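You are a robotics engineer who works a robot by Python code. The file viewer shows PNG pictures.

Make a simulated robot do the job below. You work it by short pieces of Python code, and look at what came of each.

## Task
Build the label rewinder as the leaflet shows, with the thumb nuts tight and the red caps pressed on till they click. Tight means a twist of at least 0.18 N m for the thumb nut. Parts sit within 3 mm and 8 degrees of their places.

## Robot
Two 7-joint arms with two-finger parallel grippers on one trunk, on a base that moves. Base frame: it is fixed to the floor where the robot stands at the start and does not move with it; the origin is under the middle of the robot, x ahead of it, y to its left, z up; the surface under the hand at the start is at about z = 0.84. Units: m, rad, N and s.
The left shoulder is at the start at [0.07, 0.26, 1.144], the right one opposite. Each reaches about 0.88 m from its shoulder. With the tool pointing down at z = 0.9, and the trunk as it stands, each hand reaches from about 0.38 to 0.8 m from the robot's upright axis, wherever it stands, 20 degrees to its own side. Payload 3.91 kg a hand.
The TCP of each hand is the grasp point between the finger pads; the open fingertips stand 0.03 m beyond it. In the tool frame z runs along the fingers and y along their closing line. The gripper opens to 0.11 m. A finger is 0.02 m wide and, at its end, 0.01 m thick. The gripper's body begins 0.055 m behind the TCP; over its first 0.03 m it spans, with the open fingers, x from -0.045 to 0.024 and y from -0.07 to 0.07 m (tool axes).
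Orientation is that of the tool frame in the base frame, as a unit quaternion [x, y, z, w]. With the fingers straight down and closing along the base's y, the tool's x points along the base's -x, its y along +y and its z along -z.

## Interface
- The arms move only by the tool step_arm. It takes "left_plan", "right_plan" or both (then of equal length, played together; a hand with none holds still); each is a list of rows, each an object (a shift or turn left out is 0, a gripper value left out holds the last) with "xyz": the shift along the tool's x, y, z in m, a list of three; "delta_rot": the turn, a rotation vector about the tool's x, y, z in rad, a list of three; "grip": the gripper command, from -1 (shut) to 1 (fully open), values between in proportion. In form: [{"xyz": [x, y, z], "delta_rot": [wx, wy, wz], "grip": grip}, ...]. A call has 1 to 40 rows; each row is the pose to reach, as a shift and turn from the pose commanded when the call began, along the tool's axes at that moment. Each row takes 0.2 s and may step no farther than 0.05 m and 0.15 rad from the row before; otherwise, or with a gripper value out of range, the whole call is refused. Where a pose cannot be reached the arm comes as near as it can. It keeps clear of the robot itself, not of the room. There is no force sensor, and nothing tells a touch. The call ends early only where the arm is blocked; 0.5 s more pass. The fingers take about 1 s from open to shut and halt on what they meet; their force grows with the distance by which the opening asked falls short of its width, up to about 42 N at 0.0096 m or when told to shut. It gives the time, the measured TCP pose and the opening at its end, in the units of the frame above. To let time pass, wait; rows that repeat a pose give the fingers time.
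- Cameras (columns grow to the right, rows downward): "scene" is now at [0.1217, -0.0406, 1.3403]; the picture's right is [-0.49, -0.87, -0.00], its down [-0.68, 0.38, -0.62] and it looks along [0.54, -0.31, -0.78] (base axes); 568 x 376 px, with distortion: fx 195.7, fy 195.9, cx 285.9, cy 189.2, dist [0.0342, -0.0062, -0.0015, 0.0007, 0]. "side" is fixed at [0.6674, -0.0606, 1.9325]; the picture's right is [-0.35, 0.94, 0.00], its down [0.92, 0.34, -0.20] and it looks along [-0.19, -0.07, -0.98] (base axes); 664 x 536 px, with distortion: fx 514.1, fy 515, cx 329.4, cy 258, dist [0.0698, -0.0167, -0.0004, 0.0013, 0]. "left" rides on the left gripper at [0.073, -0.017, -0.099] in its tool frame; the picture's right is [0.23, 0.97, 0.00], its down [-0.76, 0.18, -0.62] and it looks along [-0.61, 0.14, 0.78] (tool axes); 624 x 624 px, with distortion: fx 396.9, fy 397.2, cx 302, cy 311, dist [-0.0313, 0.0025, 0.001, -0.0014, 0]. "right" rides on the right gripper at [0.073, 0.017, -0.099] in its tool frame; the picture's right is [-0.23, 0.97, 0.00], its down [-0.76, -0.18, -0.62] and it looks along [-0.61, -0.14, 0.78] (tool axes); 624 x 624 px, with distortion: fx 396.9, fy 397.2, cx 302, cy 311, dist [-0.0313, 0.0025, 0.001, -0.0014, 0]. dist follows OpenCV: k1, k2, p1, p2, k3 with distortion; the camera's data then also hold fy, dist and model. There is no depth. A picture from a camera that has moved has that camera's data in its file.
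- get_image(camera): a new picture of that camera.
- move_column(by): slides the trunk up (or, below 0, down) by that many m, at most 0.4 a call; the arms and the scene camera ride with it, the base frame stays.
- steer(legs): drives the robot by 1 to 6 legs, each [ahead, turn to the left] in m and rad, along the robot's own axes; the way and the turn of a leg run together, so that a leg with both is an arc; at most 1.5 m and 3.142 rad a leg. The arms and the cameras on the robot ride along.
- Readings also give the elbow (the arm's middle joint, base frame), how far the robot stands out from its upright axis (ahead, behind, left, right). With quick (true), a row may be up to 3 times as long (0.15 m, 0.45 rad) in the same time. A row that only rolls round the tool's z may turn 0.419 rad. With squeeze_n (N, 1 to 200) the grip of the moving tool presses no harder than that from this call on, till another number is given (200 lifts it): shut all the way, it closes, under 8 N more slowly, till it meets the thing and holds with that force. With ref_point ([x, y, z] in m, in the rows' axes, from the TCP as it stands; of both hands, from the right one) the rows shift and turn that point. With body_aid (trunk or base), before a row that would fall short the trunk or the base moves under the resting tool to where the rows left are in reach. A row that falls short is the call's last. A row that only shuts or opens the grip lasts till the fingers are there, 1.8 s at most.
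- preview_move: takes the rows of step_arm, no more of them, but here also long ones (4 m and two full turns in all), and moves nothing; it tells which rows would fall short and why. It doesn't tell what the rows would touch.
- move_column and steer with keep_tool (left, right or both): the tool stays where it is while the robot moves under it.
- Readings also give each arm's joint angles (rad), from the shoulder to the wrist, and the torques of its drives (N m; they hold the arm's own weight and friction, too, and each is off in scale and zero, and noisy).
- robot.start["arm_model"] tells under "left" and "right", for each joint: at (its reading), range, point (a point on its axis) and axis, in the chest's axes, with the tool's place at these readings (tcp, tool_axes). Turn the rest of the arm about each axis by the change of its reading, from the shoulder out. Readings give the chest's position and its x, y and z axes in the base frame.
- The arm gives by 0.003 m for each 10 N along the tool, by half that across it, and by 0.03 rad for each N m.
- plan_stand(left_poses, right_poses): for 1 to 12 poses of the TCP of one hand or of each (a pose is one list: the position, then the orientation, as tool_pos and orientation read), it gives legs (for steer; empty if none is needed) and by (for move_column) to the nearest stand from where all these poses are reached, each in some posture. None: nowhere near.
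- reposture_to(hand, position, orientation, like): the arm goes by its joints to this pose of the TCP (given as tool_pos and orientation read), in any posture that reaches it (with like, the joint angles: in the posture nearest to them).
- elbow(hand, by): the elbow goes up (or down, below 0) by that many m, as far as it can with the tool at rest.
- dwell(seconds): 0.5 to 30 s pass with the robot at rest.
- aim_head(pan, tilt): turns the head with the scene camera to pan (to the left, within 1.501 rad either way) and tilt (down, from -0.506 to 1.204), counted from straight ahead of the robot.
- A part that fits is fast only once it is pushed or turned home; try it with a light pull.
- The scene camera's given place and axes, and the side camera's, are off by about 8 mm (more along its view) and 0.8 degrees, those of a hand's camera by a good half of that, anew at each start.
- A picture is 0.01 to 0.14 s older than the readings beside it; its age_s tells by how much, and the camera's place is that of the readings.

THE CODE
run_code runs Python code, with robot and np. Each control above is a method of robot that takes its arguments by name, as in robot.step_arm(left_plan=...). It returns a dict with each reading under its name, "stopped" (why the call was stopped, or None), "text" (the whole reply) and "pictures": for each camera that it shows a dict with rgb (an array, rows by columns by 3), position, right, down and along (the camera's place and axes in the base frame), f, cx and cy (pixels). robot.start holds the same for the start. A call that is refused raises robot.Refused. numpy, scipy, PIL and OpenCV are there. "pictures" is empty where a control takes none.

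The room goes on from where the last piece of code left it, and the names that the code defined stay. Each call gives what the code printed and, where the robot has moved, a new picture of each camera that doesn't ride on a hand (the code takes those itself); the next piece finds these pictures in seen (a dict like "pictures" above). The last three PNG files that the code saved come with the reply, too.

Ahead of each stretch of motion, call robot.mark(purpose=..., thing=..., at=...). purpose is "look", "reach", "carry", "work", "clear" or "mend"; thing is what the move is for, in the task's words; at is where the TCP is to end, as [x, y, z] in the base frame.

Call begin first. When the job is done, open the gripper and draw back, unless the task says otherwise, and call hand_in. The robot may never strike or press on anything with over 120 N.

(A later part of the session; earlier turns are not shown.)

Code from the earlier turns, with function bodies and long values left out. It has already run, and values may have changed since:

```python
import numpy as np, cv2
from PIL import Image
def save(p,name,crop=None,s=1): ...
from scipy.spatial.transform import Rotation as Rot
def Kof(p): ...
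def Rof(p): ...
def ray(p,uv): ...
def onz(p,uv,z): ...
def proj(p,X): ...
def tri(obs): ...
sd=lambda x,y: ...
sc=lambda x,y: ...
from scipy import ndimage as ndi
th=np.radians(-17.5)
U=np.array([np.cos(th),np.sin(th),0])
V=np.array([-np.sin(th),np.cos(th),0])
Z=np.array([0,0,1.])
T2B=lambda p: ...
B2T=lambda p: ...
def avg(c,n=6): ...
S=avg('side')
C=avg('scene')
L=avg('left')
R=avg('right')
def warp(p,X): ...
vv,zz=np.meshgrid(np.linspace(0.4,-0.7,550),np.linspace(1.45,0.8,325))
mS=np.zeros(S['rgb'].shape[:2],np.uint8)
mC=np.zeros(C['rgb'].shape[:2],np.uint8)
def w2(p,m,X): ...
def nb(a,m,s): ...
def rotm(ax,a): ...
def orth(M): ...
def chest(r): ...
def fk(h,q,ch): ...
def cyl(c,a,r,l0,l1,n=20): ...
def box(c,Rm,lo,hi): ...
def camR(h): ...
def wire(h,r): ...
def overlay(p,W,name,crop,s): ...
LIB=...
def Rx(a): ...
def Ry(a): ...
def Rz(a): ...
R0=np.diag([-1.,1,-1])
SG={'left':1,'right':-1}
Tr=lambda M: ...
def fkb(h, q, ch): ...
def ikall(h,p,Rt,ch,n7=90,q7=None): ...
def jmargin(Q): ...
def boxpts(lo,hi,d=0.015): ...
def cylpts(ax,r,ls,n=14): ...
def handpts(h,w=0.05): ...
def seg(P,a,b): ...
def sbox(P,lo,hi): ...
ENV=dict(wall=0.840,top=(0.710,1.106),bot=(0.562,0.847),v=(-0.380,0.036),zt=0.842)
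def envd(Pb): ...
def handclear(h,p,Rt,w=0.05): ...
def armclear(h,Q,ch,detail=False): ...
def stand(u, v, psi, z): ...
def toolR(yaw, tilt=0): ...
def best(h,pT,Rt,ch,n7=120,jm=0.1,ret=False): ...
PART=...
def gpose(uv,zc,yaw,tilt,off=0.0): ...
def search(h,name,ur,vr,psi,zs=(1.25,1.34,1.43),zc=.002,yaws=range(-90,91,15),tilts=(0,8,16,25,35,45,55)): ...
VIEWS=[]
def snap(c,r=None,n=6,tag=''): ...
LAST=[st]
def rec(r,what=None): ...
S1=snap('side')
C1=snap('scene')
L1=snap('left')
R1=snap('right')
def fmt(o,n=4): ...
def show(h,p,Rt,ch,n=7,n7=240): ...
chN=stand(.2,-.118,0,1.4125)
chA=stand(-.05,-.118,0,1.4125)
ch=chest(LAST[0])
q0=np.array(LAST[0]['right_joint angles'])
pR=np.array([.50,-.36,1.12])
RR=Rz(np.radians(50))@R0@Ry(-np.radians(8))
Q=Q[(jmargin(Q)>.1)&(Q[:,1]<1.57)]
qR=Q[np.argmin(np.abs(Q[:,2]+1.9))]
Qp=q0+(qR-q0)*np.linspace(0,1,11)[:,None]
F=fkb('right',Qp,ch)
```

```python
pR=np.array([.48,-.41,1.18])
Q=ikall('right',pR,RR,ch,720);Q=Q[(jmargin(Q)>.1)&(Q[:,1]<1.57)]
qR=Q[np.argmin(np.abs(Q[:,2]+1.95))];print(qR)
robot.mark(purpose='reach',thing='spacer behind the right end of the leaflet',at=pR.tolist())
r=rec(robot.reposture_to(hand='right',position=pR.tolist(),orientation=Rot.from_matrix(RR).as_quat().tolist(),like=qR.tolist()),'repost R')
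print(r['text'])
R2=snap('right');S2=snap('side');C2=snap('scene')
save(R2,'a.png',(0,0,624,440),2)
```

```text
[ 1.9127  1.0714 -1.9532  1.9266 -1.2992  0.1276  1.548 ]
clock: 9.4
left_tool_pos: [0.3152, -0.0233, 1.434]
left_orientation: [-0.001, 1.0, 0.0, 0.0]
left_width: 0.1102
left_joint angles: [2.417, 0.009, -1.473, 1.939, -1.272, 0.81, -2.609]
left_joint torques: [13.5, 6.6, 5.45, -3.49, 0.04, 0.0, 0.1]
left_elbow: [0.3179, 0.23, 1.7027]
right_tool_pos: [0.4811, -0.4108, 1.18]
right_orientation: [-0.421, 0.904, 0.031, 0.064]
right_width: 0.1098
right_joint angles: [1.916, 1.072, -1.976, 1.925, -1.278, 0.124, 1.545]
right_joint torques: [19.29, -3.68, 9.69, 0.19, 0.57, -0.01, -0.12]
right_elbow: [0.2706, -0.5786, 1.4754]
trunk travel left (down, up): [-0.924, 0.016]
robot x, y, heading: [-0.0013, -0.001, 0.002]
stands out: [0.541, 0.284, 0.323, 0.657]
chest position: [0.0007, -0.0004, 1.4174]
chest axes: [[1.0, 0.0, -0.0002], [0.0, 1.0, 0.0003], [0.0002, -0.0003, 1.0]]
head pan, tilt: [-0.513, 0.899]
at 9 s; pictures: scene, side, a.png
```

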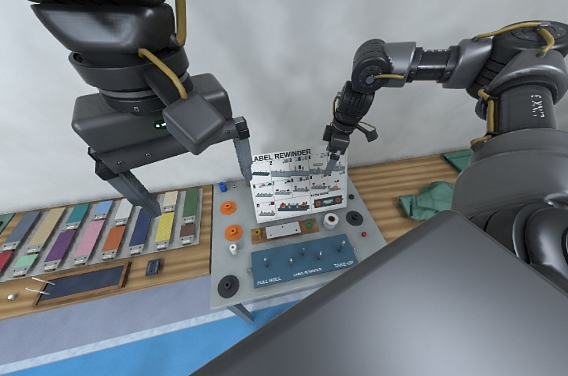

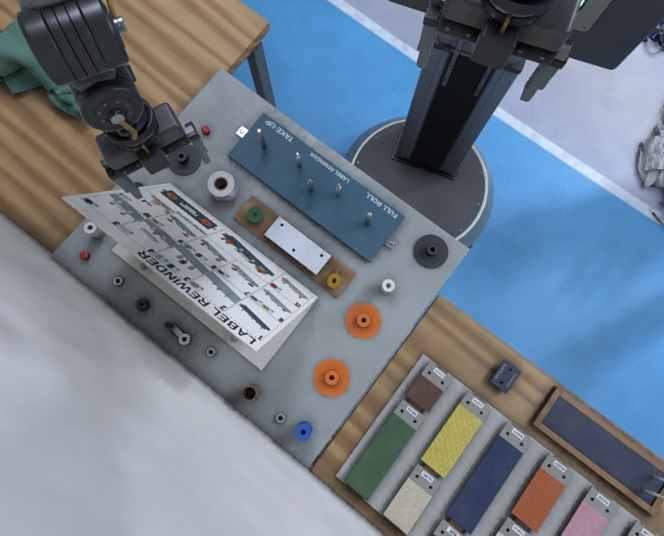

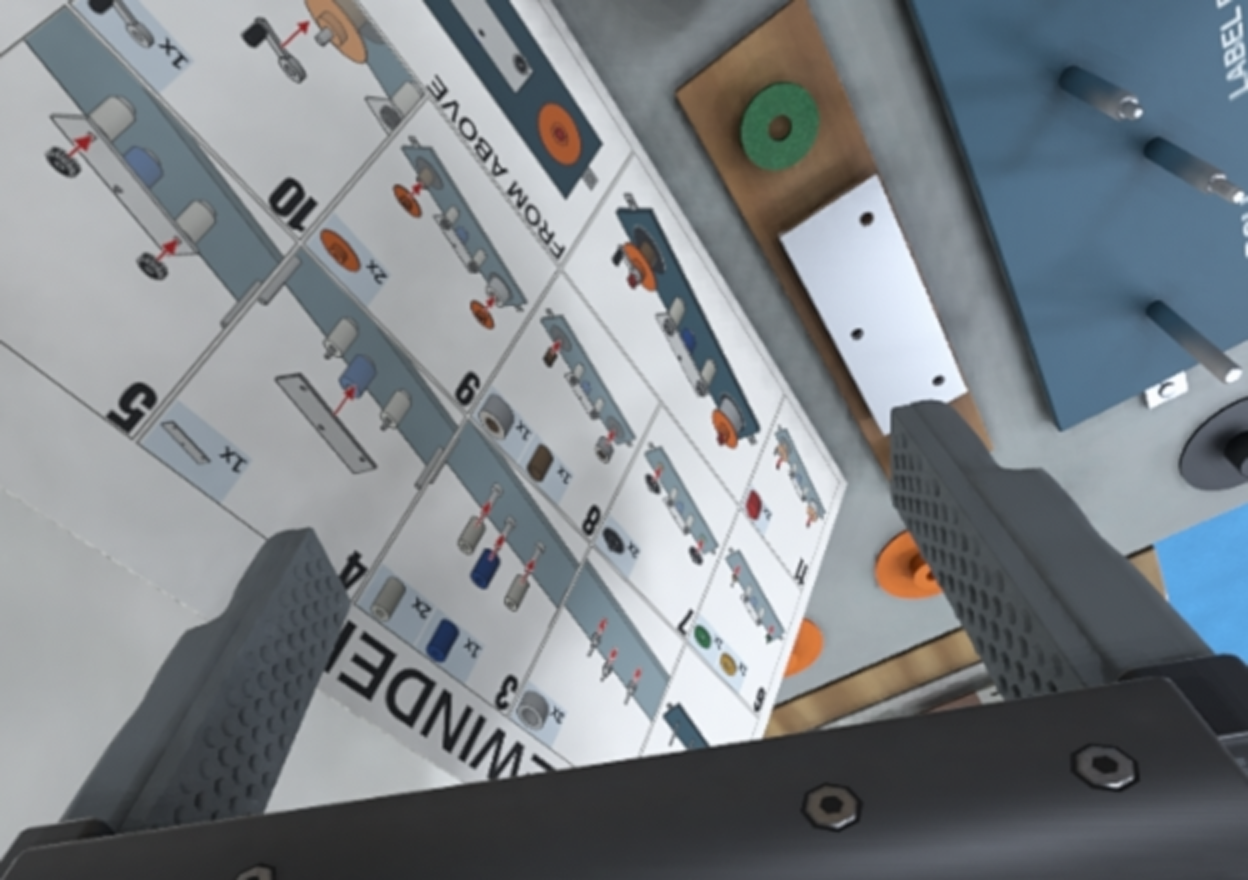

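```python
BALIB=r'''
from scipy.sparse import lil_matrix
def nomcam(h):
    s=SG[h];a=np.array([-.607,.1417*s,.782]);a/=np.linalg.norm(a);r=np.cross([0,0,1.],a);r/=-np.linalg.norm(r)
    return np.array([r,np.cross(a,r),a]).T,np.array([.073,-.017*s,-.099])
CAL={c:np.zeros(6) for c in ('left','right','scene','side')}
def readpose(p):
    # combined reading of the carrier pose (tool for hands, camera itself else)
    c=p['cam'];Rc=Rof(p);t=np.array(p['position'])
    if c in SG:
        Rn,tn=nomcam(c);Rt=Rc@Rn.T;return Rt,(t-Rt@tn+np.array(p['r'][c+'_tool_pos']))/2
    return Rc,t
rv=lambda x:cv2.Rodrigues(np.array(x,float))[0]
def handeye(c,cal=None):
    cal=CAL[c] if cal is None else cal
    Rn,tn=nomcam(c) if c in SG else (np.eye(3),np.zeros(3))
    return Rn@rv(cal[:3]),tn+cal[3:]
def toolpose(p,d=None):
    if 'rp' not in p:p['rp']=readpose(p)
    Rt,t=p['rp'];d=p.get('d',np.zeros(6)) if d is None else d
    return rv(d[:3])@Rt,t+d[3:]
def campose(p,cal=None,d=None):
    Rt,t=toolpose(p,d);Rh,th_=handeye(p['cam'],cal);return Rt@Rh,t+Rt@th_
def pj(p,Xc):
    x=Xc[...,0]/Xc[...,2];y=Xc[...,1]/Xc[...,2];k1,k2,p1,p2,_=p['dist'];r2=x*x+y*y;r2c=np.minimum(r2,3.);g=1+k1*r2c+k2*r2c*r2c
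    return np.stack([p['f']*(x*g+2*p1*x*y+p2*(r2+2*x*x))+p['cx'],p['fy']*(y*g+p1*(r2+2*y*y)+2*p2*x*y)+p['cy']],-1)
def P2(p,X,pose=None):
    Rc,t=campose(p) if pose is None else pose;return pj(p,(np.array(X,float)-t)@Rc)
def rayc(p,uv):
    x=cv2.undistortPointsIter(np.array(uv,float).reshape(-1,1,2),Kof(p),np.array(p['dist']),None,None,(3,30,1e-10))[:,0]
    d=np.column_stack([x,np.ones(len(x))]);return d/np.linalg.norm(d,axis=1)[:,None]
def ray2(p,uv):
    Rc,t=campose(p);return t,Rc@rayc(p,uv)[0]
def onz2(p,uv,z):
    o,d=ray2(p,uv);return o+d*(z-o[2])/d[2]
def tri2(obs):
    A=np.zeros((3,3));b=np.zeros(3);Ls=[]
    for p,uv in obs:
        o,d=ray2(p,uv);M=np.eye(3)-np.outer(d,d);A+=M;b+=M@o;Ls.append((o,M))
    X=np.linalg.solve(A,b);return X,[float(round(np.linalg.norm(M@(X-o))*1000,1)) for o,M in Ls]
def gray(p):
    if 'g' not in p:p['g']=p['rgbf'].mean(-1).astype(np.float32)
    return p['g']
def patch(p,X,e1,e2,n,res,img=None):
    a=(np.arange(-n,n+1)*res);G=X+a[None,:,None]*e1+a[:,None,None]*e2
    Rc,t=campose(p);Xc=(G-t)@Rc
    if Xc[...,2].min()<0.03:return None
    uv=pj(p,Xc).astype(np.float32);return cv2.remap(gray(p) if img is None else img,uv[...,0],uv[...,1],cv2.INTER_CUBIC,borderMode=cv2.BORDER_CONSTANT)
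def pixsize(p,X,e1,e2):
    uv=P2(p,[X,X+e1*.001,X+e2*.001]);s=np.linalg.svd(uv[1:]-uv[0],compute_uv=False);return .001/max(s[1],1e-6)
FEAT=[]
def match(f,p,sr=0.006,thr=0.85):
    ref=VIEWS[f['ref']];e1,e2=f['e'];X=f['X']
    uv=P2(p,X);H,W=p['rgb'].shape[:2];Rc,t=campose(p)
    if ((X-t)@Rc)[2]<0.04 or not(6<uv[0]<W-6 and 6<uv[1]<H-6):return None
    nn=np.cross(e1,e2)
    if np.sign(nn@(t-X))!=np.sign(nn@(campose(ref)[1]-X)):return None
    sa=pixsize(ref,X,e1,e2);sb=pixsize(p,X,e1,e2);sm=max(sa,sb)
    if sm>f['s']/2.8:return None
    res=max(sm/2.5,f['s']/30);n=int(f['s']/res);m=int(sr/res)+2
    o,d=ray2(ref,f['obs'][f['ref']]);Xr=o+d*((X-o)@nn)/(d@nn)
    A=patch(ref,Xr,e1,e2,n+4,res);B=patch(p,X,e1,e2,n+m,res)
    if A is None or B is None:return None
    A=ndi.gaussian_filter(A,max(.01,.6*np.sqrt(sm*sm-sa*sa)/res))[4:-4,4:-4];B=ndi.gaussian_filter(B,max(.01,.6*np.sqrt(sm*sm-sb*sb)/res))
    N=cv2.matchTemplate(B,np.ascontiguousarray(A),cv2.TM_CCOEFF_NORMED);i,j=np.unravel_index(N.argmax(),N.shape)
    if N[i,j]<thr or i in(0,2*m) or j in(0,2*m):return None
    g=np.array([N[i,j+1]-N[i,j-1],N[i+1,j]-N[i-1,j]])/2
    hxy=(N[i+1,j+1]+N[i-1,j-1]-N[i+1,j-1]-N[i-1,j+1])/4
    Hs=np.array([[N[i,j+1]+N[i,j-1]-2*N[i,j],hxy],[hxy,N[i+1,j]+N[i-1,j]-2*N[i,j]]]);ev=np.linalg.eigvalsh(Hs)
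    if ev[1]>=0 or ev[1]/ev[0]<0.08:return None
    dd=-np.linalg.solve(Hs,g)
    if np.abs(dd).max()>1.2:return None
    return P2(p,X+res*((j-m+dd[0])*e1+(i-m+dd[1])*e2))
def addplane(ref,X0,e1,e2,ext,s,nmax,mind,name,res=0.001,q=0.05):
    n=int(max(ext)/res);A=patch(ref,X0,e1,e2,n,res);a=np.arange(-n,n+1)*res
    ok=patch(ref,X0,e1,e2,n,res,ref.get('mask',np.ones_like(gray(ref))))>.99;ok=ndi.binary_erosion(ok,iterations=int(s/res))
    m=(np.abs(a)[None,:]<ext[0])&(np.abs(a)[:,None]<ext[1])&ok
    c=cv2.goodFeaturesToTrack(ndi.gaussian_filter(A,1),nmax,q,mind/res,mask=m.astype(np.uint8),blockSize=7)
    if c is None:return 0
    for x,y in c[:,0]:
        X=X0+res*((x-n)*e1+(y-n)*e2);FEAT.append(dict(X=X,e=(e1,e2),s=s,ref=ref['id'],obs={ref['id']:P2(ref,X)},name=name))
    return len(c)
def trackall(views,sr,thr=.85,feats=None):
    for p in views:
        k=0
        for f in (FEAT if feats is None else feats):
            if f['ref']==p['id'] or 'e' not in f:continue
            uv=match(f,p,sr,thr)
            if uv is None:f['obs'].pop(p['id'],None)
            else:f['obs'][p['id']]=uv;k+=1
        p['n']=k
def BA(verbose=True,it=8,skip=()):
    Fs=[f for f in FEAT if len([v for v in f['obs'] if v not in skip])>=2 and not f.get('dead')]
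    vs=sorted({v for f in Fs for v in f['obs'] if v not in skip});vi={v:i for i,v in enumerate(vs)};cams=list(CAL)
    nc=24+6*len(vs);ob={v:[(k,f['obs'][v]) for k,f in enumerate(Fs) if v in f['obs']] for v in vs}
    ob={v:(np.array([k for k,_ in o]),np.array([u for _,u in o])) for v,o in ob.items()}
    X=np.array([f['X'] for f in Fs]);x=np.concatenate([CAL[c] for c in cams]+[VIEWS[v].get('d',np.zeros(6)) for v in vs])
    sig=np.concatenate([[.008]*3+[.004]*3]*2+[[.012]*3+[.008]*3]*2+[([.0008]*3+[.0006]*3 if VIEWS[v]['cam'] in SG else [.0004]*3+[.0003]*3 if VIEWS[v]['cam']=='scene' else [1e-6]*6) for v in vs])
    for k in range(it):
        Hc=np.diag(1/sig**2);gc=-x/sig**2;Hp=np.tile(np.eye(3)/.02**2,(len(X),1,1));gp=np.zeros((len(X),3));Wm=np.zeros((len(X),3,nc));E={}
        for v in vs:
            p=VIEWS[v];ci=6*cams.index(p['cam']);di=24+6*vi[v];idx=np.r_[ci:ci+6,di:di+6];ks,uv=ob[v];y=x[idx]
            fn=lambda y,XX:P2(p,XX,campose(p,y[:6],y[6:]))
            u0=fn(y,X[ks]);e=uv-u0;E[v]=np.linalg.norm(e,axis=1)
            Jc=np.stack([(fn(y+np.eye(12)[a]*1e-6,X[ks])-u0)/1e-6 for a in range(12)],-1)
            Jp=np.stack([(fn(y,X[ks]+np.eye(3)[a]*1e-6)-u0)/1e-6 for a in range(3)],-1)
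            sc_=max(.4,6*.5**k);w=1/.3**2/(1+(E[v]/sc_)**2)
            Hc[np.ix_(idx,idx)]+=np.einsum('n,nia,nib->ab',w,Jc,Jc);gc[idx]+=np.einsum('n,nia,ni->a',w,Jc,e)
            Hp[ks]+=np.einsum('n,nia,nib->nab',w,Jp,Jp);gp[ks]+=np.einsum('n,nia,ni->na',w,Jp,e)
            Wm[np.ix_(ks,range(3),idx)]+=np.einsum('n,nia,nib->nab',w,Jp,Jc)
        Hi=np.linalg.inv(Hp);HW=Hi@Wm;Sm=Hc-Wm.reshape(-1,nc).T@HW.reshape(-1,nc);g=gc-np.einsum('nac,na->c',HW,gp)
        dx=np.linalg.solve(Sm,g);x=x+dx;X=X+np.einsum('nab,nb->na',Hi,gp)-HW@dx
    for i,c in enumerate(cams):CAL[c]=x[6*i:6*i+6]
    for v in vs:VIEWS[v]['d']=x[24+6*vi[v]:30+6*vi[v]]
    for f,Xk in zip(Fs,X):f['X']=Xk
    sd_=np.sqrt(np.diag(np.linalg.inv(Sm)))
    if verbose:
        for i,c in enumerate(cams):print(c,(CAL[c]*1000).round(1),'+-',(sd_[6*i:6*i+6]*1000).round(1))
        for v in vs[-verbose if verbose>1 else 0:]:print(v,VIEWS[v]['cam'],len(E[v]),'med %.2f'%np.median(E[v]),'bad',(E[v]>1).sum(),(VIEWS[v]['d']*1000).round(1))
def planefit(name,minobs=3):
    X=np.array([f['X'] for f in FEAT if f['name']==name and len(f['obs'])>=minobs]);k=np.ones(len(X),bool)
    for i in range(4):
        c=X[k].mean(0);n=np.linalg.svd(X[k]-c)[2][2];d=(X-c)@n;k=np.abs(d)<max(.0003,3*np.median(np.abs(d)))
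    return c,n*np.sign(n[2]),d[k].std(),k.sum()
'''
exec(BALIB)
for p in VIEWS:
    if p['cam'] in SG:
        Rt=Rot.from_quat(p['r'][p['cam']+'_orientation']).as_matrix();print(p['id'],Rot.from_matrix(readpose(p)[0].T@Rt).as_rotvec())
def handmask(p,w=0.11):
    m=np.ones(p['rgb'].shape[:2],np.float32);Rh,t=handeye(p['cam'])
    for lo,hi in [([-.045,-.075,-.062],[.027,.075,-.053]),([-.012,w/2-.003,-.055],[.012,w/2+.02,.034]),([-.012,-w/2-.02,-.055],[.012,-w/2+.003,.034])]:
        uv=pj(p,(boxpts(lo,hi,1)-t)@Rh);cv2.fillConvexPoly(m,cv2.convexHull(np.clip(uv,-3000,3000).astype(np.int32)),0)
    m[430:]=0;p['mask']=m
for p in VIEWS:
    if p['cam'] in SG: handmask(p)
eL=T2B([.148,0,.259]);eL/=np.linalg.norm(eL);XL=T2B([.636,-.172,.977])
FEAT.clear()
print(addplane(R2,XL,V,eL,(.195,.14),.016,50,.022,'leaf'),addplane(R,XL,V,eL,(.195,.14),.016,40,.028,'leaf'))
print(addplane(L,T2B([.31,-.12,.856]),V,U,(.19,.014),.013,8,.02,'base'),addplane(S1,T2B([.31,-.12,.856]),V,U,(.19,.014),.018,8,.03,'base'))
print(addplane(R,T2B([.503,-.075,.86]),V,U,(.075,.035),.011,7,.02,'bridge'))
print(addplane(S1,T2B([.66,.5,.85]),V,U,(.22,.16),.025,25,.04,'bench'))
trackall(VIEWS,.02,.85);BA(False)
trackall(VIEWS,.006,.85);BA()
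for n in ('leaf','base','bridge'):
    c,nn,s,k=planefit(n);print(n,B2T(c),B2T(nn),s,k)
```

```text
2 [-0.001  -0.0009 -0.0007]
3 [-0.001   0.0006  0.0002]
6 [-0.0003 -0.0015 -0.0023]
7 [-0.0021  0.0018 -0.0003]
8 [-0.0005 -0.0006  0.0017]
50 37
5 8
3
13
left [ 9.6 -0.1  3.7 -1.4 -1.9  2.8] +- [2.  2.7 2.9 1.7 1.5 1.7]
right [ 9.6  0.1 -5.9  3.   3.1 -2.6] +- [1.3 2.5 2.7 0.9 0.9 1.6]
scene [ 4.8  0.1 -6.1  0.   3.9 -1.4] +- [1.6 2.5 2.6 1.8 1.7 1.5]
side [-4.  -7.  -3.1 -0.6  1.7 -4.4] +- [1.4 1.5 3.3 1.8 1.8 2. ]
0 side 112 med 0.06 bad 0 [-0. -0.  0.  0. -0.  0.]
1 scene 89 med 0.08 bad 0 [-0.   0.   0.  -0.   0.1  0. ]
2 left 11 med 0.07 bad 0 [-0.1  0.1 -0.6  0.1 -0.4 -0.5]
3 right 78 med 0.08 bad 0 [ 0.2  0.1 -0.   0.  -0.2  0.2]
4 side 112 med 0.06 bad 0 [ 0.  0. -0. -0.  0. -0.]
5 scene 90 med 0.13 bad 0 [-0.1 -0.  -0.1  0.  -0.1  0. ]
6 left 52 med 0.09 bad 0 [ 0.1  0.   0.6 -0.1  0.3  0.4]
7 right 89 med 0.05 bad 0 [ 0.   0.2  0.  -0.   0.3 -0.3]
8 right 82 med 0.05 bad 0 [-0.  -0.3 -0.  -0.  -0.1  0.2]
9 side 111 med 0.05 bad 0 [ 0. -0. -0.  0.  0. -0.]
10 scene 89 med 0.10 bad 0 [ 0.1 -0.   0.   0.  -0.  -0. ]
leaf [ 0.6381 -0.1866  0.9621] [-0.8658 -0.0031  0.5004] 0.00011994543496163667 79
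base [ 0.3216 -0.0803  0.8483] [0.636  0.0272 0.7712] 0.0005620188677987605 10
bridge [ 0.503  -0.0694  0.8555] [0.0105 0.0049 0.9999] 3.06429198760352e-20 3
at 9 s; pictures: none, as the robot has not moved
```

```python
def ortho(p,X0,e1,e2,w,h,res,gamma=1):
    a=(np.arange(int(w/res))-int(w/res)/2+.5)*res;b=(np.arange(int(h/res))-int(h/res)/2+.5)*res
    G=X0+a[None,:,None]*e1+b[:,None,None]*e2;Rc,t=campose(p);Xc=(G-t)@Rc;uv=pj(p,Xc).astype(np.float32);uv[Xc[...,2]<.02]=-10
    return np.clip(cv2.remap(p['rgbf'].astype(np.float32),uv[...,0],uv[...,1],cv2.INTER_CUBIC),0,255).astype(np.uint8)
print('corner',B2T(tri2([(S,sd(1288,567)),(C,sc(22,937)),(L,(442,159)),(L1,(395,105))])[0]))
cL,nL,_,_=planefit('leaf')
def onpl(p,uv,c,n):
    o,d=ray2(p,uv);return o+d*((c-o)@n)/(d@n)
for n,p,uv in [('TL',S,sd(648,873)),('TL',C,sc(240,100)),('TL',L1,(143,349)),('TR',S,sd(66,412)),('TR',R,(164,382)),('TR',C,sc(803,52)),('TR',R1,(222,226)),('BR',R,(213,99)),('BL',R2,(424,242)),('BL',L,(173,281))]:
    print(n,B2T(onpl(p,uv,cL,nL)))
for n,uv in dict(c1=(548,28),c2=(1288,567),c3=(812,1222),c4=(36,583)).items():print(n,B2T(onz2(S,sd(*uv),.838)))
c8=lambda x,y:(195+(x+.5)/8-.5,255+(y+.5)/8-.5)
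for uv in [(250,405),(315,400),(365,385),(435,540),(455,540),(470,528)]:
    o,d=ray2(C1,c8(*uv));print(uv,[B2T(o+d*(z-o[2])/d[2]).round(3) for z in (0,.55,.65)])
print('benchR leg',[B2T(onz2(S,uv,z)).round(3) for uv in [(262,43),(275,104)] for z in (.4,.55,.75)])
def w3(p,m,X):
    uv=P2(p,X).astype(np.float32)
    return cv2.remap(gray(p),uv[...,0],uv[...,1],cv2.INTER_LINEAR),cv2.remap(m,uv[...,0],uv[...,1],cv2.INTER_LINEAR)>250
mC1=np.zeros(C['rgb'].shape[:2],np.uint8);cv2.fillPoly(mC1,[np.array([[200,2],[350,2],[345,80],[440,80],[440,2],[540,2],[540,130],[355,155],[352,136],[255,145],[250,105],[220,65],[196,62]])],255)
for u in np.arange(0.83,.862,0.003):
    X=T2B(np.stack([np.full_like(vv,u),vv,zz],-1));o=[]
    for pc,mc in ((C,mC),(C1,mC1)):
        a,ma=w3(S,mS,X);b,mb=w3(pc,mc,X);m=ma&mb
        fa=nb(a,m,2)-nb(a,m,15);fb=nb(b,m,2)-nb(b,m,15);o.append(np.corrcoef(fa[m],fb[m])[0,1])
    print(round(u,3),np.round(o,3))
```

```text
corner [0.2804 0.2274 0.8332]
TL [0.7174 0.0351 1.1007]
TL [0.7182 0.033  1.1019]
TL [0.7165 0.0366 1.0991]
TR [ 0.72   -0.3821  1.1025]
TR [ 0.7195 -0.3828  1.1017]
TR [ 0.7189 -0.384   1.1007]
TR [ 0.7202 -0.3815  1.1028]
BR [ 0.5696 -0.3844  0.8423]
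BL [0.5673 0.0368 0.841 ]
BL [0.5678 0.0344 0.8417]
c1 [ 0.2848 -0.4721  0.838 ]
c2 [0.2826 0.2277 0.838 ]
c3 [0.8435 0.2324 0.838 ]
c4 [ 0.8461 -0.4767  0.838 ]
(250, 405) [array([0.441, 0.361, 0.   ]), array([0.333, 0.237, 0.55 ]), array([0.313, 0.214, 0.65 ])]
(315, 400) [array([0.433, 0.305, 0.   ]), array([0.328, 0.2  , 0.55 ]), array([0.308, 0.181, 0.65 ])]
(365, 385) [array([0.436, 0.261, 0.   ]), array([0.329, 0.171, 0.55 ]), array([0.31 , 0.155, 0.65 ])]
(435, 540) [array([0.309, 0.209, 0.   ]), array([0.246, 0.137, 0.55 ]), array([0.235, 0.124, 0.65 ])]
(455, 540) [array([0.306, 0.193, 0.   ]), array([0.244, 0.126, 0.55 ]), array([0.233, 0.114, 0.65 ])]
(470, 528) [array([0.312, 0.18 , 0.   ]), array([0.248, 0.118, 0.55 ]), array([0.236, 0.106, 0.65 ])]
benchR leg [array([-0.015, -0.675,  0.4  ]), array([ 0.05 , -0.595,  0.55 ]), array([ 0.138, -0.488,  0.75 ]), array([ 0.125, -0.506,  0.4  ]), array([ 0.177, -0.442,  0.55 ]), array([ 0.247, -0.358,  0.75 ])]
0.83 [0.142 0.   ]
0.833 [ 0.202 -0.025]
0.836 [ 0.27 -0.04]
0.839 [ 0.348 -0.037]
0.842 [ 0.444 -0.01 ]
0.845 [0.575 0.039]
0.848 [0.742 0.095]
0.851 [0.902 0.135]
0.854 [0.964 0.142]
0.857 [0.882 0.113]
0.86 [0.706 0.068]
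at 9 s; pictures: none, as the robot has not moved
```

```python
ENV.update(wall=0.853,top=(0.7195,1.102),bot=(0.568,0.841),v=(-0.384,0.036),zt=0.836)
LIB=LIB.replace("[.735,-.296,.845],[.675,-.296,1.04]","[.745,-.30,.84],[.685,-.30,1.04]").replace("[.735,-.047,.845],[.675,-.047,1.04]","[.745,-.047,.84],[.685,-.047,1.04]")
_e=dict(ENV);exec(LIB);ENV.update(_e)
for n,uv,z in [('sp1',(233,662),.845),('sp2',(512,876),.845),('sp3',(721,1074),.845),('nut1',(309,733),.848),('crank',(432,838),.848),('core',(627,1003),.88),('blue',(789,1117),.885),('w2',(150,502),.885),('red2',(134,586),.85)]:
    PART[n]=tuple(B2T(onz2(S,sd(*uv),z))[:2]);print(n,np.round(PART[n],4))
def basepose(r):
    Rc,tc=chest(r);return B2T(tc)[:2],np.arctan2(Rc[1,0],Rc[0,0])-th
b,psi=basepose(LAST[0]);d=np.array([.205,-.122])-b;a=np.arctan2(d[1],d[0]);print(b,psi,a)
robot.mark(purpose='reach',thing='spacers behind the leaflet',at=T2B([.69,-.53,1.18]).tolist())
r=rec(robot.steer(legs=[[0,float(a-psi)],[float(np.linalg.norm(d)),0],[0,float(-a)]]),'steer')
print(r['text']);print(basepose(r))
R3=snap('right');L3=snap('left');S3=snap('side');C3=snap('scene')
Image.fromarray(np.hstack([L3['rgb'],R3['rgb']])[:440]).save('a.png')
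```

```text
sp1 [ 0.8023 -0.325 ]
sp2 [ 0.7952 -0.0714]
sp3 [0.8077 0.1258]
nut1 [ 0.8067 -0.2477]
crank [ 0.809  -0.1315]
core [0.8064 0.0492]
blue [0.7955 0.1778]
w2 [ 0.7486 -0.4292]
red2 [ 0.8038 -0.4147]
[ 0.0008 -0.0002] 0.30543264909900525 -0.5379015169958852
clock: 17.3
left_tool_pos: [0.2751, -0.3442, 1.4345]
left_orientation: [0.408, 0.913, -0.001, 0.0]
left_width: 0.1102
left_joint angles: [2.417, 0.009, -1.475, 1.937, -1.272, 0.81, -2.611]
left_joint torques: [12.97, 6.62, 4.98, -3.09, 0.08, -0.02, 0.11]
left_elbow: [0.4692, -0.1711, 1.7045]
right_tool_pos: [0.097, -0.7252, 1.18]
right_orientation: [-0.016, 0.997, 0.003, 0.072]
right_width: 0.1098
right_joint angles: [1.915, 1.072, -1.974, 1.925, -1.278, 0.124, 1.545]
right_joint torques: [18.4, -3.63, 9.31, 0.07, 0.62, -0.06, -0.03]
right_elbow: [-0.1704, -0.6772, 1.4724]
trunk travel left (down, up): [-0.927, 0.013]
robot x, y, heading: [0.0844, -0.0943, -0.841]
stands out: [0.541, 0.284, 0.323, 0.657]
chest position: [0.083, -0.0926, 1.4175]
chest axes: [[0.6666, -0.7454, 0.0], [0.7454, 0.6666, 0.0002], [-0.0001, -0.0002, 1.0]]
head pan, tilt: [-0.513, 0.899]
stopped in leg 2: the robot was blocked (the scanner: something stands in the base's way); the commanded pose is now the measured one
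(array([ 0.107 , -0.0634]), np.float64(-0.5357150727985754))
at 17 s; pictures: scene, side, a.png
```

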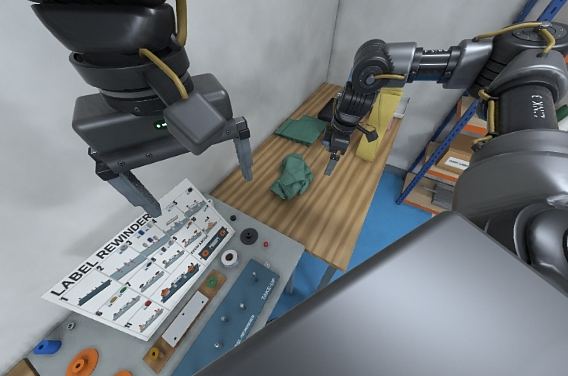

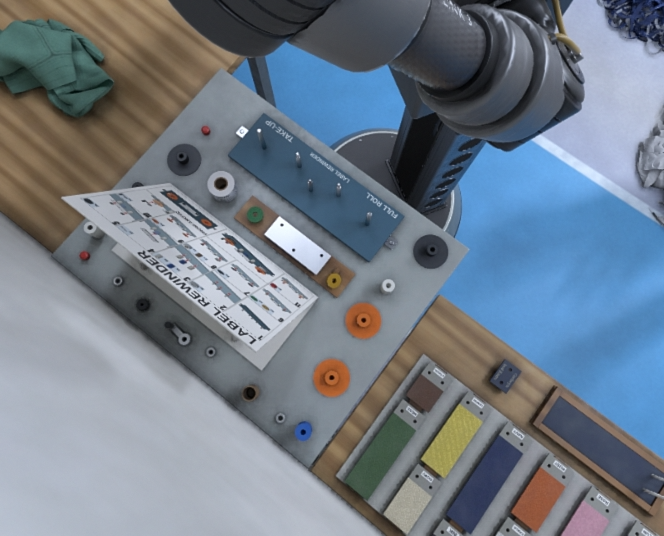

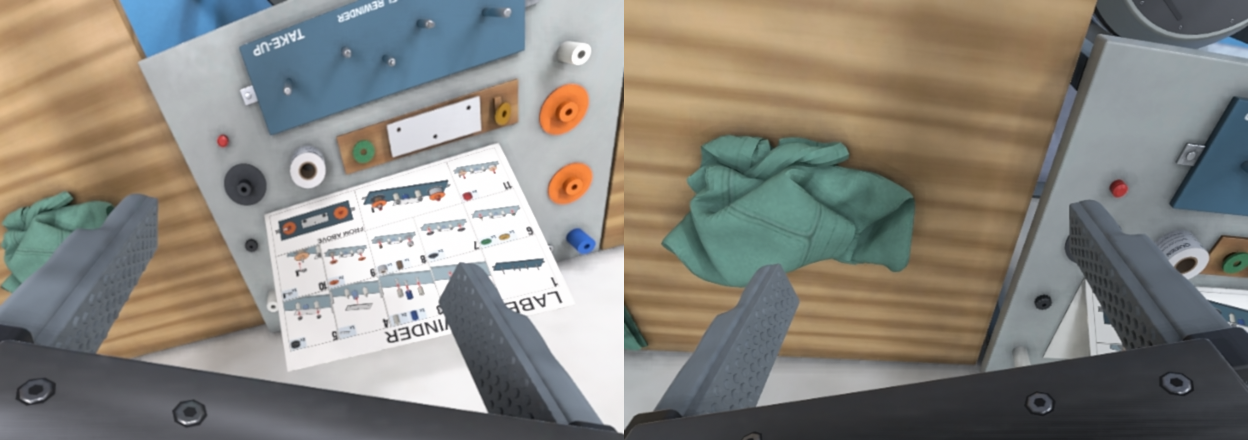

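```python
handmask(L3);handmask(R3)
trackall([L3,R3,C3],.008);BA(False)
print(addplane(L3,T2B([.32,-.12,.848]),V,U,(.19,.02),.014,10,.025,'base'))
trackall([v for v in VIEWS if v['cam']!='side' or v['id']==0],.005);BA(3)
for n in ('leaf','base','bridge'):
    c,nn,s,k=planefit(n);print(n,B2T(c),B2T(nn),s,k)
def drawT(p,lines,name,crop,s):
    im=cv2.resize(p['rgb'][crop[1]:crop[3],crop[0]:crop[2]],None,fx=s,fy=s,interpolation=cv2.INTER_CUBIC)
    Rc,t=campose(p)
    for w in lines:
        w=np.array(w)
        if ((w-t)@Rc)[:,2].min()<0.02: continue
        uv=((P2(p,w)-crop[:2]+.5)*s-.5)
        if np.abs(uv).max()>1e4: continue
        cv2.polylines(im,[(uv*16).round().astype(np.int32)],False,(255,40,40),1,cv2.LINE_AA,4)
    if name:Image.fromarray(im).save(name)
    return im
legs=[]
for v0,v1 in ((.175,.21),(-.419,-.454)):
    for u,v in ((.31,v0),(.31,v1),(.345,v0)): legs.append(T2B([[u,v,z] for z in np.linspace(0,.8,9)]))
b,psi=basepose(LAST[0]);legs+=cyl(T2B([b[0],b[1],0]),Z,.284,.1,.11,40)
a=drawT(C3,legs,None,(250,240,370,340),6);b_=drawT(C1,legs,None,(190,260,310,360),6)
Image.fromarray(np.hstack([a,b_])).save('a.png')
drawT(S3,legs,'b.png',(220,30,520,280),3)
```

```text
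5
left [ 9.6 -2.3  5.5 -1.9 -0.7  3.2] +- [1.3 1.5 1.4 0.9 0.8 1.6]
right [ 9.9 -1.5 -4.1  3.   3.4 -2.6] +- [1.1 1.6 1.4 0.8 0.8 1.6]
scene [ 6.1  2.4 -4.  -1.8  4.9 -1.1] +- [1.  1.4 1.3 0.8 1.3 1.3]
side [-3.2 -6.9 -0.4 -0.7  3.1 -4.6] +- [1.2 1.  1.8 1.4 1.3 1.9]
10 scene 93 med 0.10 bad 0 [ 0.1  0.1  0.1 -0.1  0.  -0. ]
12 left 95 med 0.10 bad 1 [ 0.4  0.1 -0.  -0.1  0.4 -0.2]
14 scene 93 med 0.08 bad 0 [-0.2 -0.  -0.1  0.1 -0.1 -0. ]
leaf [ 0.6381 -0.1867  0.962 ] [-0.8656 -0.0005  0.5008] 0.00011835308937631891 79
base [ 0.3225 -0.1261  0.8473] [-0.0475  0.006   0.9989] 0.00016945313004830702 14
bridge [ 0.5032 -0.0691  0.8553] [0.0082 0.0046 1.    ] 7.989756608555952e-20 3
at 17 s; pictures: a.png, b.png
```

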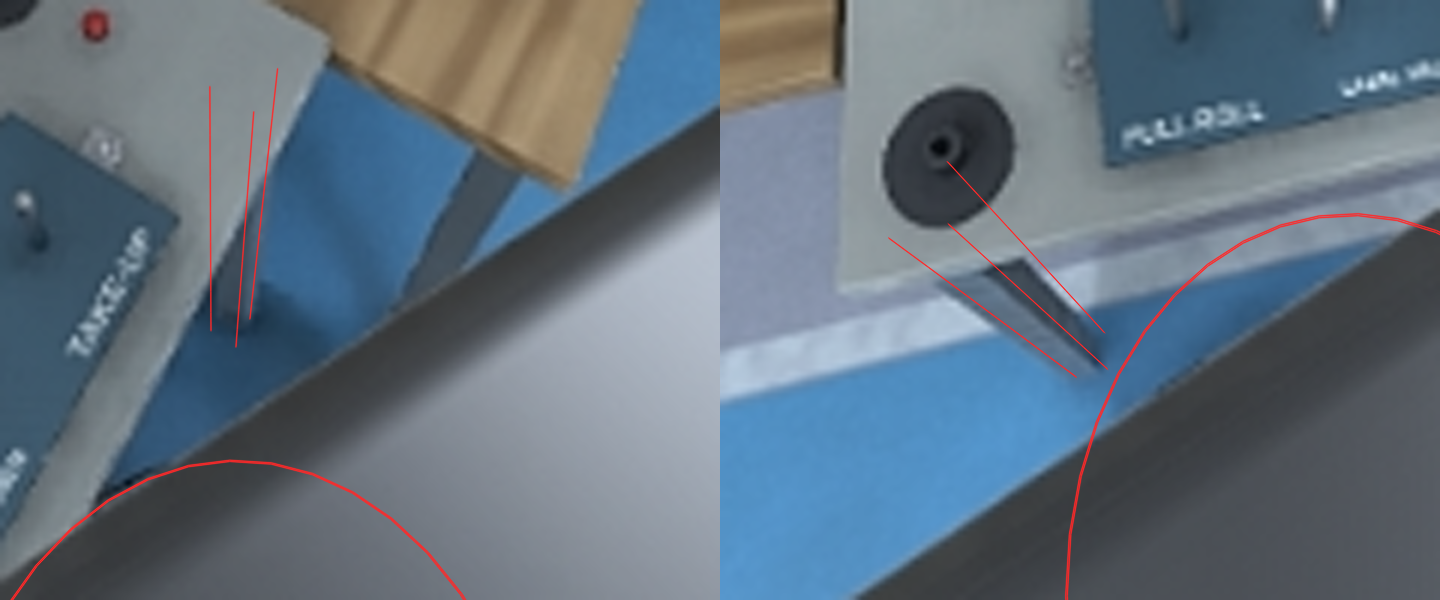

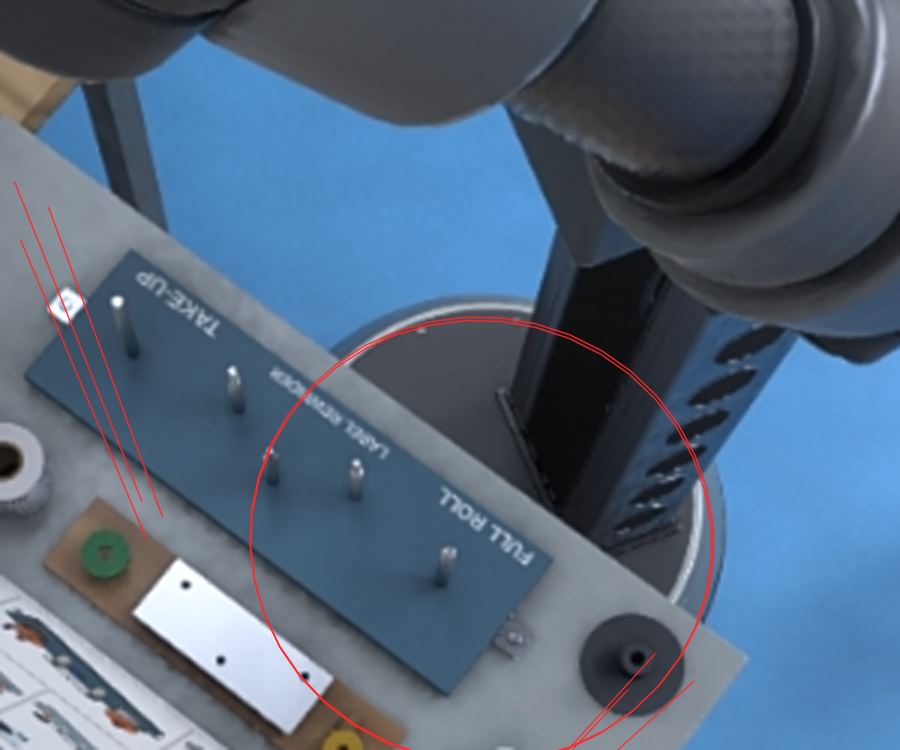

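```python
b,psi=basepose(LAST[0]);al=np.radians(66);Rr=(b[1]+.1225)/(1-np.cos(al));print(b[0]+Rr*np.sin(al))
r=rec(robot.steer(legs=[[0,float(-al-psi)],[float(Rr*al),float(al)]]),'steer')
print(r['stopped'],basepose(r),B2T(r['left_tool_pos']),B2T(r['right_tool_pos']))
R4=snap('right');L4=snap('left');S4=snap('side');C4=snap('scene')
handmask(L4);handmask(R4);trackall([L4,R4,C4],.006);BA(4)
Image.fromarray(np.hstack([L4['rgb'],R4['rgb']])[:440]).save('a.png')
```

```text
0.19807824056128792
stopped in leg 1: the robot was blocked (the scanner: something stands in the base's way); the commanded pose is now the measured one (array([ 0.1072, -0.0634]), np.float64(-0.5444265044830001)) [ 0.3656 -0.2469  1.4342] [ 0.3063 -0.6636  1.18  ]
left [ 9.8 -2.4  5.8 -1.9 -0.7  3.1] +- [1.2 1.4 1.3 0.8 0.8 1.6]
right [ 9.9 -1.1 -4.2  3.   3.3 -2.6] +- [1.1 1.5 1.4 0.8 0.8 1.6]
scene [ 6.4  2.4 -4.  -1.9  5.  -1.1] +- [0.9 1.3 1.2 0.7 1.3 1.2]
side [-3.4 -7.  -0.6 -0.5  2.9 -4.6] +- [1.2 1.  1.7 1.4 1.3 1.8]
12 left 95 med 0.09 bad 1 [ 0.3 -0.   0.4  0.1  0.4 -0.4]
14 scene 93 med 0.08 bad 0 [-0.1 -0.  -0.1  0.1 -0.1 -0. ]
16 left 94 med 0.09 bad 0 [ 0.2  0.2 -0.9 -0.4  0.1  0.3]
18 scene 93 med 0.08 bad 0 [-0.1 -0.  -0.1  0.1 -0.1 -0. ]
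at 19 s; pictures: scene, side, a.png
```

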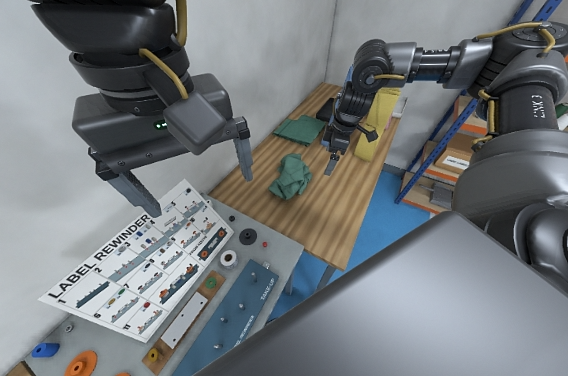

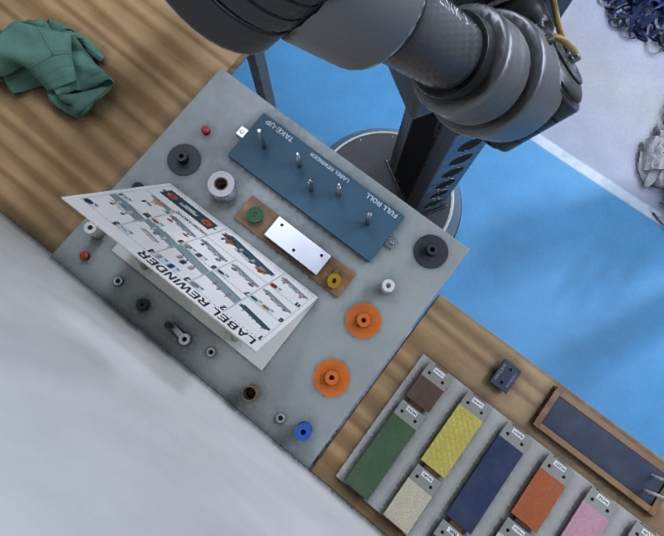

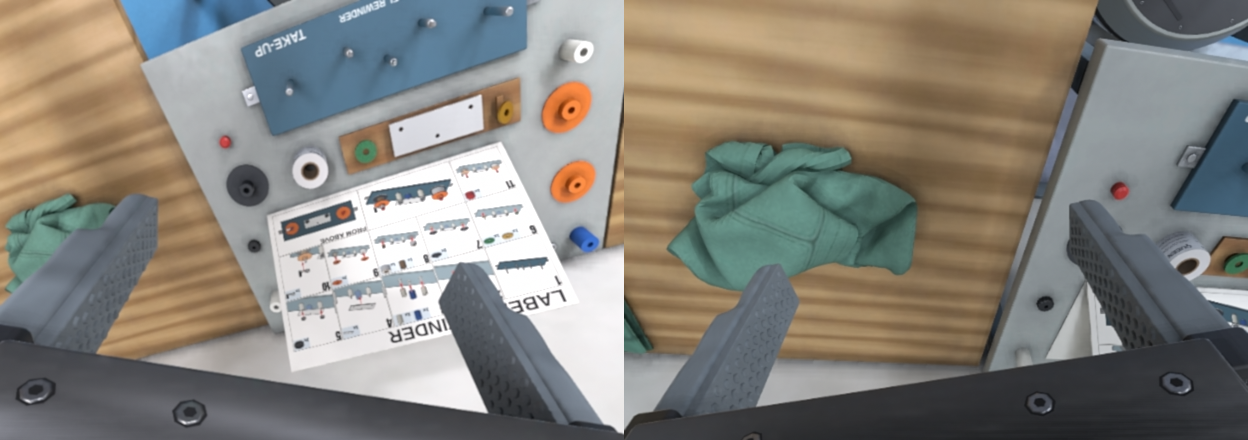

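```python
def pick_q(h,p,Rt,ch,j3=-1.8,jm=.1):
    Q=ikall(h,p,Rt,ch,720);Q=Q[(jmargin(Q)>jm)&(Q[:,1]<1.57)]
    return Q[np.argmin(np.abs(Q[:,2]-j3))]
def simjoint(h,q1,w=.11,n=11):
    ch=chest(LAST[0]);q0=np.array(LAST[0][h+'_joint angles']);Qp=q0+(q1-q0)*np.linspace(0,1,n)[:,None];F=fkb(h,Qp,ch)
    for i in range(n): print(B2T(F['P'][i]).round(3),B2T(F['Rt'][i][:,2]).round(2),(handclear(h,F['P'][i],F['Rt'][i],w)*1000).round(),(armclear(h,Qp[i],ch,True)*1000).round())
ch=chest(LAST[0])
pL=T2B([.68,.17,1.13]);RL=toolR(-25,8)
show('left',pL,RL,ch,8)
qL=pick_q('left',pL,RL,ch,-1.95);print(qL);simjoint('left',qL)
print('sp3');show('left',*gpose(PART['sp3'],.002,0,12),ch)
```

```text
[ 1.95  1.43 -2.1   2.18 -1.32 -0.15  2.4 ] [0.56 0.4  1.43] [138 215 302 221 307 238]
   [ 1.82  0.06  1.95  2.18  1.18 -0.13  2.62] [ 0.64 -0.02  1.5 ] [135 216 301 140 308 147]
   [ 2.01  0.16  2.17  2.19  0.87 -0.11  2.6 ] [0.64 0.02 1.56] [136 216 301 144 308 147]
   [ 2.15  0.28  2.34  2.2   0.59 -0.09  2.57] [0.63 0.07 1.6 ] [141 216 301 151 308 151]
   [-0.68  2.44 -0.36  2.2  -0.18 -0.08  2.5 ] [0.6  0.24 1.62] [146 215 302 180 307 185]
   [-0.61  2.27 -0.21  2.2  -0.43 -0.09  2.47] [0.59 0.29 1.6 ] [145 215 302 191 307 200]
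   [-0.57  2.09 -0.04  2.19 -0.7  -0.1   2.45] [0.58 0.34 1.56] [143 215 302 202 307 215]
   [-0.61  1.9   0.21  2.19 -0.98 -0.12  2.42] [0.57 0.38 1.51] [141 215 302 213 307 229]
[ 2.0531  1.4223 -2.2205  2.1777 -1.2957 -0.1443  2.3992]
[ 0.366 -0.247  1.435] [-0.  0. -1.] [438. 434. 464.] [[317. 579. 613. 283. 617.  48.]]
[ 0.431 -0.241  1.434] [ 0.   -0.09 -1.  ] [375. 410. 433.] [[268. 545. 588. 245. 613.  89.]]
[ 0.496 -0.224  1.425] [ 0.02 -0.16 -0.99] [303. 346. 383.] [[224. 509. 564. 212. 601. 126.]]
[ 0.557 -0.197  1.408] [ 0.05 -0.21 -0.98] [226. 296. 354.] [[189. 472. 524. 185. 581. 146.]]
[ 0.611 -0.16   1.382] [ 0.08 -0.23 -0.97] [174. 252. 314.] [[161. 433. 484. 166. 553. 162.]]
[ 0.655 -0.114  1.35 ] [ 0.11 -0.24 -0.96] [106. 210. 263.] [[144. 393. 445. 154. 519. 178.]]
[ 0.689 -0.062  1.311] [ 0.14 -0.22 -0.96] [ 79. 168. 223.] [[137. 351. 409. 151. 480. 193.]]
[ 0.708 -0.005  1.268] [ 0.15 -0.2  -0.97] [ 87. 129. 192.] [[133. 309. 376. 156. 438. 207.]]
[0.714 0.054 1.222] [ 0.16 -0.16 -0.97] [ 70. 100. 167.] [[130. 273. 342. 169. 394. 220.]]
[0.704 0.113 1.176] [ 0.15 -0.11 -0.98] [ 83.  78. 152.] [[130. 237. 316. 191. 349. 230.]]
[0.68 0.17 1.13] [ 0.13 -0.06 -0.99] [131.  83. 159.] [[139. 215. 302. 221. 307. 238.]]
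sp3
   [ 1.36  0.79 -2.51  1.27 -0.39 -0.08  2.75] [0.66 0.2  1.33] [ 38  43 130 120  45 197]
   [ 0.48  0.82 -0.59  1.13 -1.04 -0.67  1.85] [0.57 0.27 1.19] [ 35  67 145 217  40 178]
   [ 0.27  0.39  0.38  1.18 -0.88 -1.28  0.97] [0.49 0.19 1.09] [ 34  53 132 183  40 111]
   [ 0.29  0.16  0.53  1.29  0.08 -1.41 -0.09] [0.45 0.12 1.07] [ 47  40 120 159  24  65]
   [ 0.43  0.07  0.59  1.21  0.77 -1.33 -0.82] [0.48 0.07 1.09] [ 33   1  61 134  34  60]
   [ 0.83 -0.05  1.31  1.12  1.08 -0.79 -1.72] [ 0.55 -0.01  1.17] [ 40   7  65 108  40  92]
   [ 1.36  0.2   2.51  1.25  0.55 -0.14 -2.6 ] [0.65 0.02 1.31] [ 34  49 135 131  44 154]
at 19 s; pictures: none, as the robot has not moved
```

```python
pL=T2B([.715,.175,1.04]);RL=toolR(-25,10)
qL=pick_q('left',pL,RL,ch,-1.9);print(qL);simjoint('left',qL,n=13)
```

```text
[ 1.4625  1.3819 -1.8962  1.9402 -1.0258 -0.2723  2.1739]
[ 0.366 -0.247  1.435] [-0.  0. -1.] [438. 434. 464.] [[317. 579. 613. 283. 617.  48.]]
[ 0.412 -0.254  1.43 ] [-0.06 -0.1  -0.99] [389. 416. 445.] [[265. 543. 583. 240. 606.  92.]]
[ 0.46  -0.256  1.417] [-0.1  -0.18 -0.98] [333. 368. 396.] [[218. 504. 550. 203. 588. 127.]]
[ 0.51  -0.251  1.398] [-0.12 -0.26 -0.96] [273. 309. 345.] [[178. 461. 516. 172. 562. 141.]]
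[ 0.559 -0.238  1.371] [-0.12 -0.33 -0.94] [218. 252. 300.] [[146. 416. 475. 147. 530. 156.]]
[ 0.605 -0.217  1.338] [-0.1  -0.37 -0.92] [156. 199. 266.] [[123. 370. 427. 129. 493. 170.]]
[ 0.647 -0.186  1.298] [-0.07 -0.4  -0.91] [ 94. 150. 221.] [[110. 323. 378. 119. 451. 184.]]
[ 0.683 -0.147  1.255] [-0.03 -0.41 -0.91] [ 63. 102. 163.] [[106. 276. 331. 117. 407. 197.]]
[ 0.71  -0.098  1.208] [ 0.02 -0.39 -0.92] [ 61.  64. 110.] [[103. 231. 291. 122. 362. 207.]]
[ 0.728 -0.04   1.161] [ 0.07 -0.35 -0.94] [58. 37. 76.] [[ 90. 187. 262. 135. 319. 215.]]
[0.735 0.025 1.115] [ 0.11 -0.28 -0.95] [48. 19. 60.] [[ 84. 161. 242. 153. 278. 223.]]
[0.731 0.098 1.074] [ 0.14 -0.19 -0.97] [59. 11. 88.] [[ 87. 140. 229. 178. 243. 229.]]
[0.715 0.175 1.04 ] [ 0.16 -0.07 -0.98] [ 97.  72. 149.] [[101. 146. 242. 208. 214. 235.]]
at 19 s; pictures: none, as the robot has not moved
```

```python
def jclear(h,q1,w=.11,n=25):
    ch=chest(LAST[0]);q0=np.array(LAST[0][h+'_joint angles']);Qp=q0+(q1-q0)*np.linspace(0,1,n)[:,None];F=fkb(h,Qp,ch)
    return (np.min([handclear(h,F['P'][i],F['Rt'][i],w) for i in range(n)],0)*1000).round(),(armclear(h,Qp,ch,True).min(0)*1000).round()
for pT in ([.70,.18,1.10],[.71,.2,1.11],[.72,.16,1.13],[.69,.22,1.09]):
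  for j3 in (-1.9,-2.2):
    q=pick_q('left',T2B(pT),RL,ch,j3);print(pT,q.round(2),jclear('left',q))
```

```text
[0.7, 0.18, 1.1] [ 1.58  1.46 -1.8   2.08 -1.24 -0.22  2.27] (array([ 62.,  46., 113.]), array([107., 193., 281., 125., 274.,  48.]))
[0.7, 0.18, 1.1] [ 1.91  1.44 -2.18  2.08 -1.18 -0.21  2.27] (array([ 51.,  49., 129.]), array([108., 196., 286., 141., 274.,  48.]))
[0.71, 0.2, 1.11] [ 1.76  1.49 -1.96  2.03 -1.25 -0.17  2.19] (array([ 45.,  53., 140.]), array([ 97., 213., 304., 135., 284.,  48.]))
[0.71, 0.2, 1.11] [ 2.13  1.47 -2.36  2.04 -1.19 -0.16  2.2 ] (array([ 32.,  70., 162.]), array([ 95., 214., 307., 157., 284.,  48.]))
[0.72, 0.16, 1.13] [ 1.83  1.38 -1.98  2.04 -1.29 -0.14  2.32] (array([ 48.,  44., 131.]), array([101., 208., 297., 136., 305.,  48.]))
[0.72, 0.16, 1.13] [ 2.01  1.36 -2.21  2.05 -1.22 -0.13  2.32] (array([ 43.,  47., 137.]), array([101., 208., 297., 146., 305.,  48.]))
[0.69, 0.22, 1.09] [ 1.49  1.56 -1.75  2.07 -1.19 -0.22  2.14] (array([ 61.,  54., 120.]), array([103., 201., 289., 124., 264.,  48.]))
[0.69, 0.22, 1.09] [ 1.49  1.56 -1.75  2.07 -1.19 -0.22  2.14] (array([ 61.,  54., 120.]), array([103., 201., 289., 124., 264.,  48.]))
at 19 s; pictures: none, as the robot has not moved
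```

```python
pL=T2B([.695,.18,1.105]);qL=pick_q('left',pL,RL,ch,-1.9);print(qL,jclear('left',qL))
robot.mark(purpose='reach',thing='spacer at the left end',at=pL.tolist())
r=rec(robot.reposture_to(hand='left',position=pL.tolist(),orientation=Rot.from_matrix(RL).as_quat().tolist(),like=qL.tolist()),'repost L')
print(r['stopped'],r['left_joint angles'],np.array(r['left_tool_pos'])-pL,r['chest position'])
L5=snap('left');S5=snap('side');C5=snap('scene');handmask(L5);trackall([L5],.006);BA(2)
save(L5,'a.png',(0,0,624,440),2)
```

```text
[ 1.9004  1.4519 -2.1436  2.1049 -1.2076 -0.2071  2.2907] (array([ 56.,  55., 133.]), array([113., 200., 290., 141., 279.,  48.]))
None [1.733, 1.466, -1.953, 2.107, -1.236, -0.215, 2.29] [-0.0002 -0.0003 -0.0003] [0.0837, -0.0932, 1.4171]
left [ 9.8 -2.1  5.5 -1.9 -0.7  3.4] +- [1.2 1.2 1.1 0.8 0.8 1.6]
right [ 9.8 -0.7 -4.5  2.9  3.4 -2.2] +- [1.1 1.3 1.1 0.7 0.8 1.5]
scene [ 6.4  2.1 -4.3 -1.9  5.3 -0.8] +- [0.9 1.1 1.  0.7 1.2 1.2]
side [-3.5 -7.  -1.1 -0.3  2.9 -4.3] +- [1.2 1.  1.2 1.3 1.3 1.8]
18 scene 93 med 0.08 bad 0 [-0.1 -0.  -0.1  0.1 -0.1 -0. ]
19 left 1 med 0.01 bad 0 [-0.  -0.  -0.   0.  -0.1 -0. ]
at 25 s; pictures: scene, side, a.png
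```

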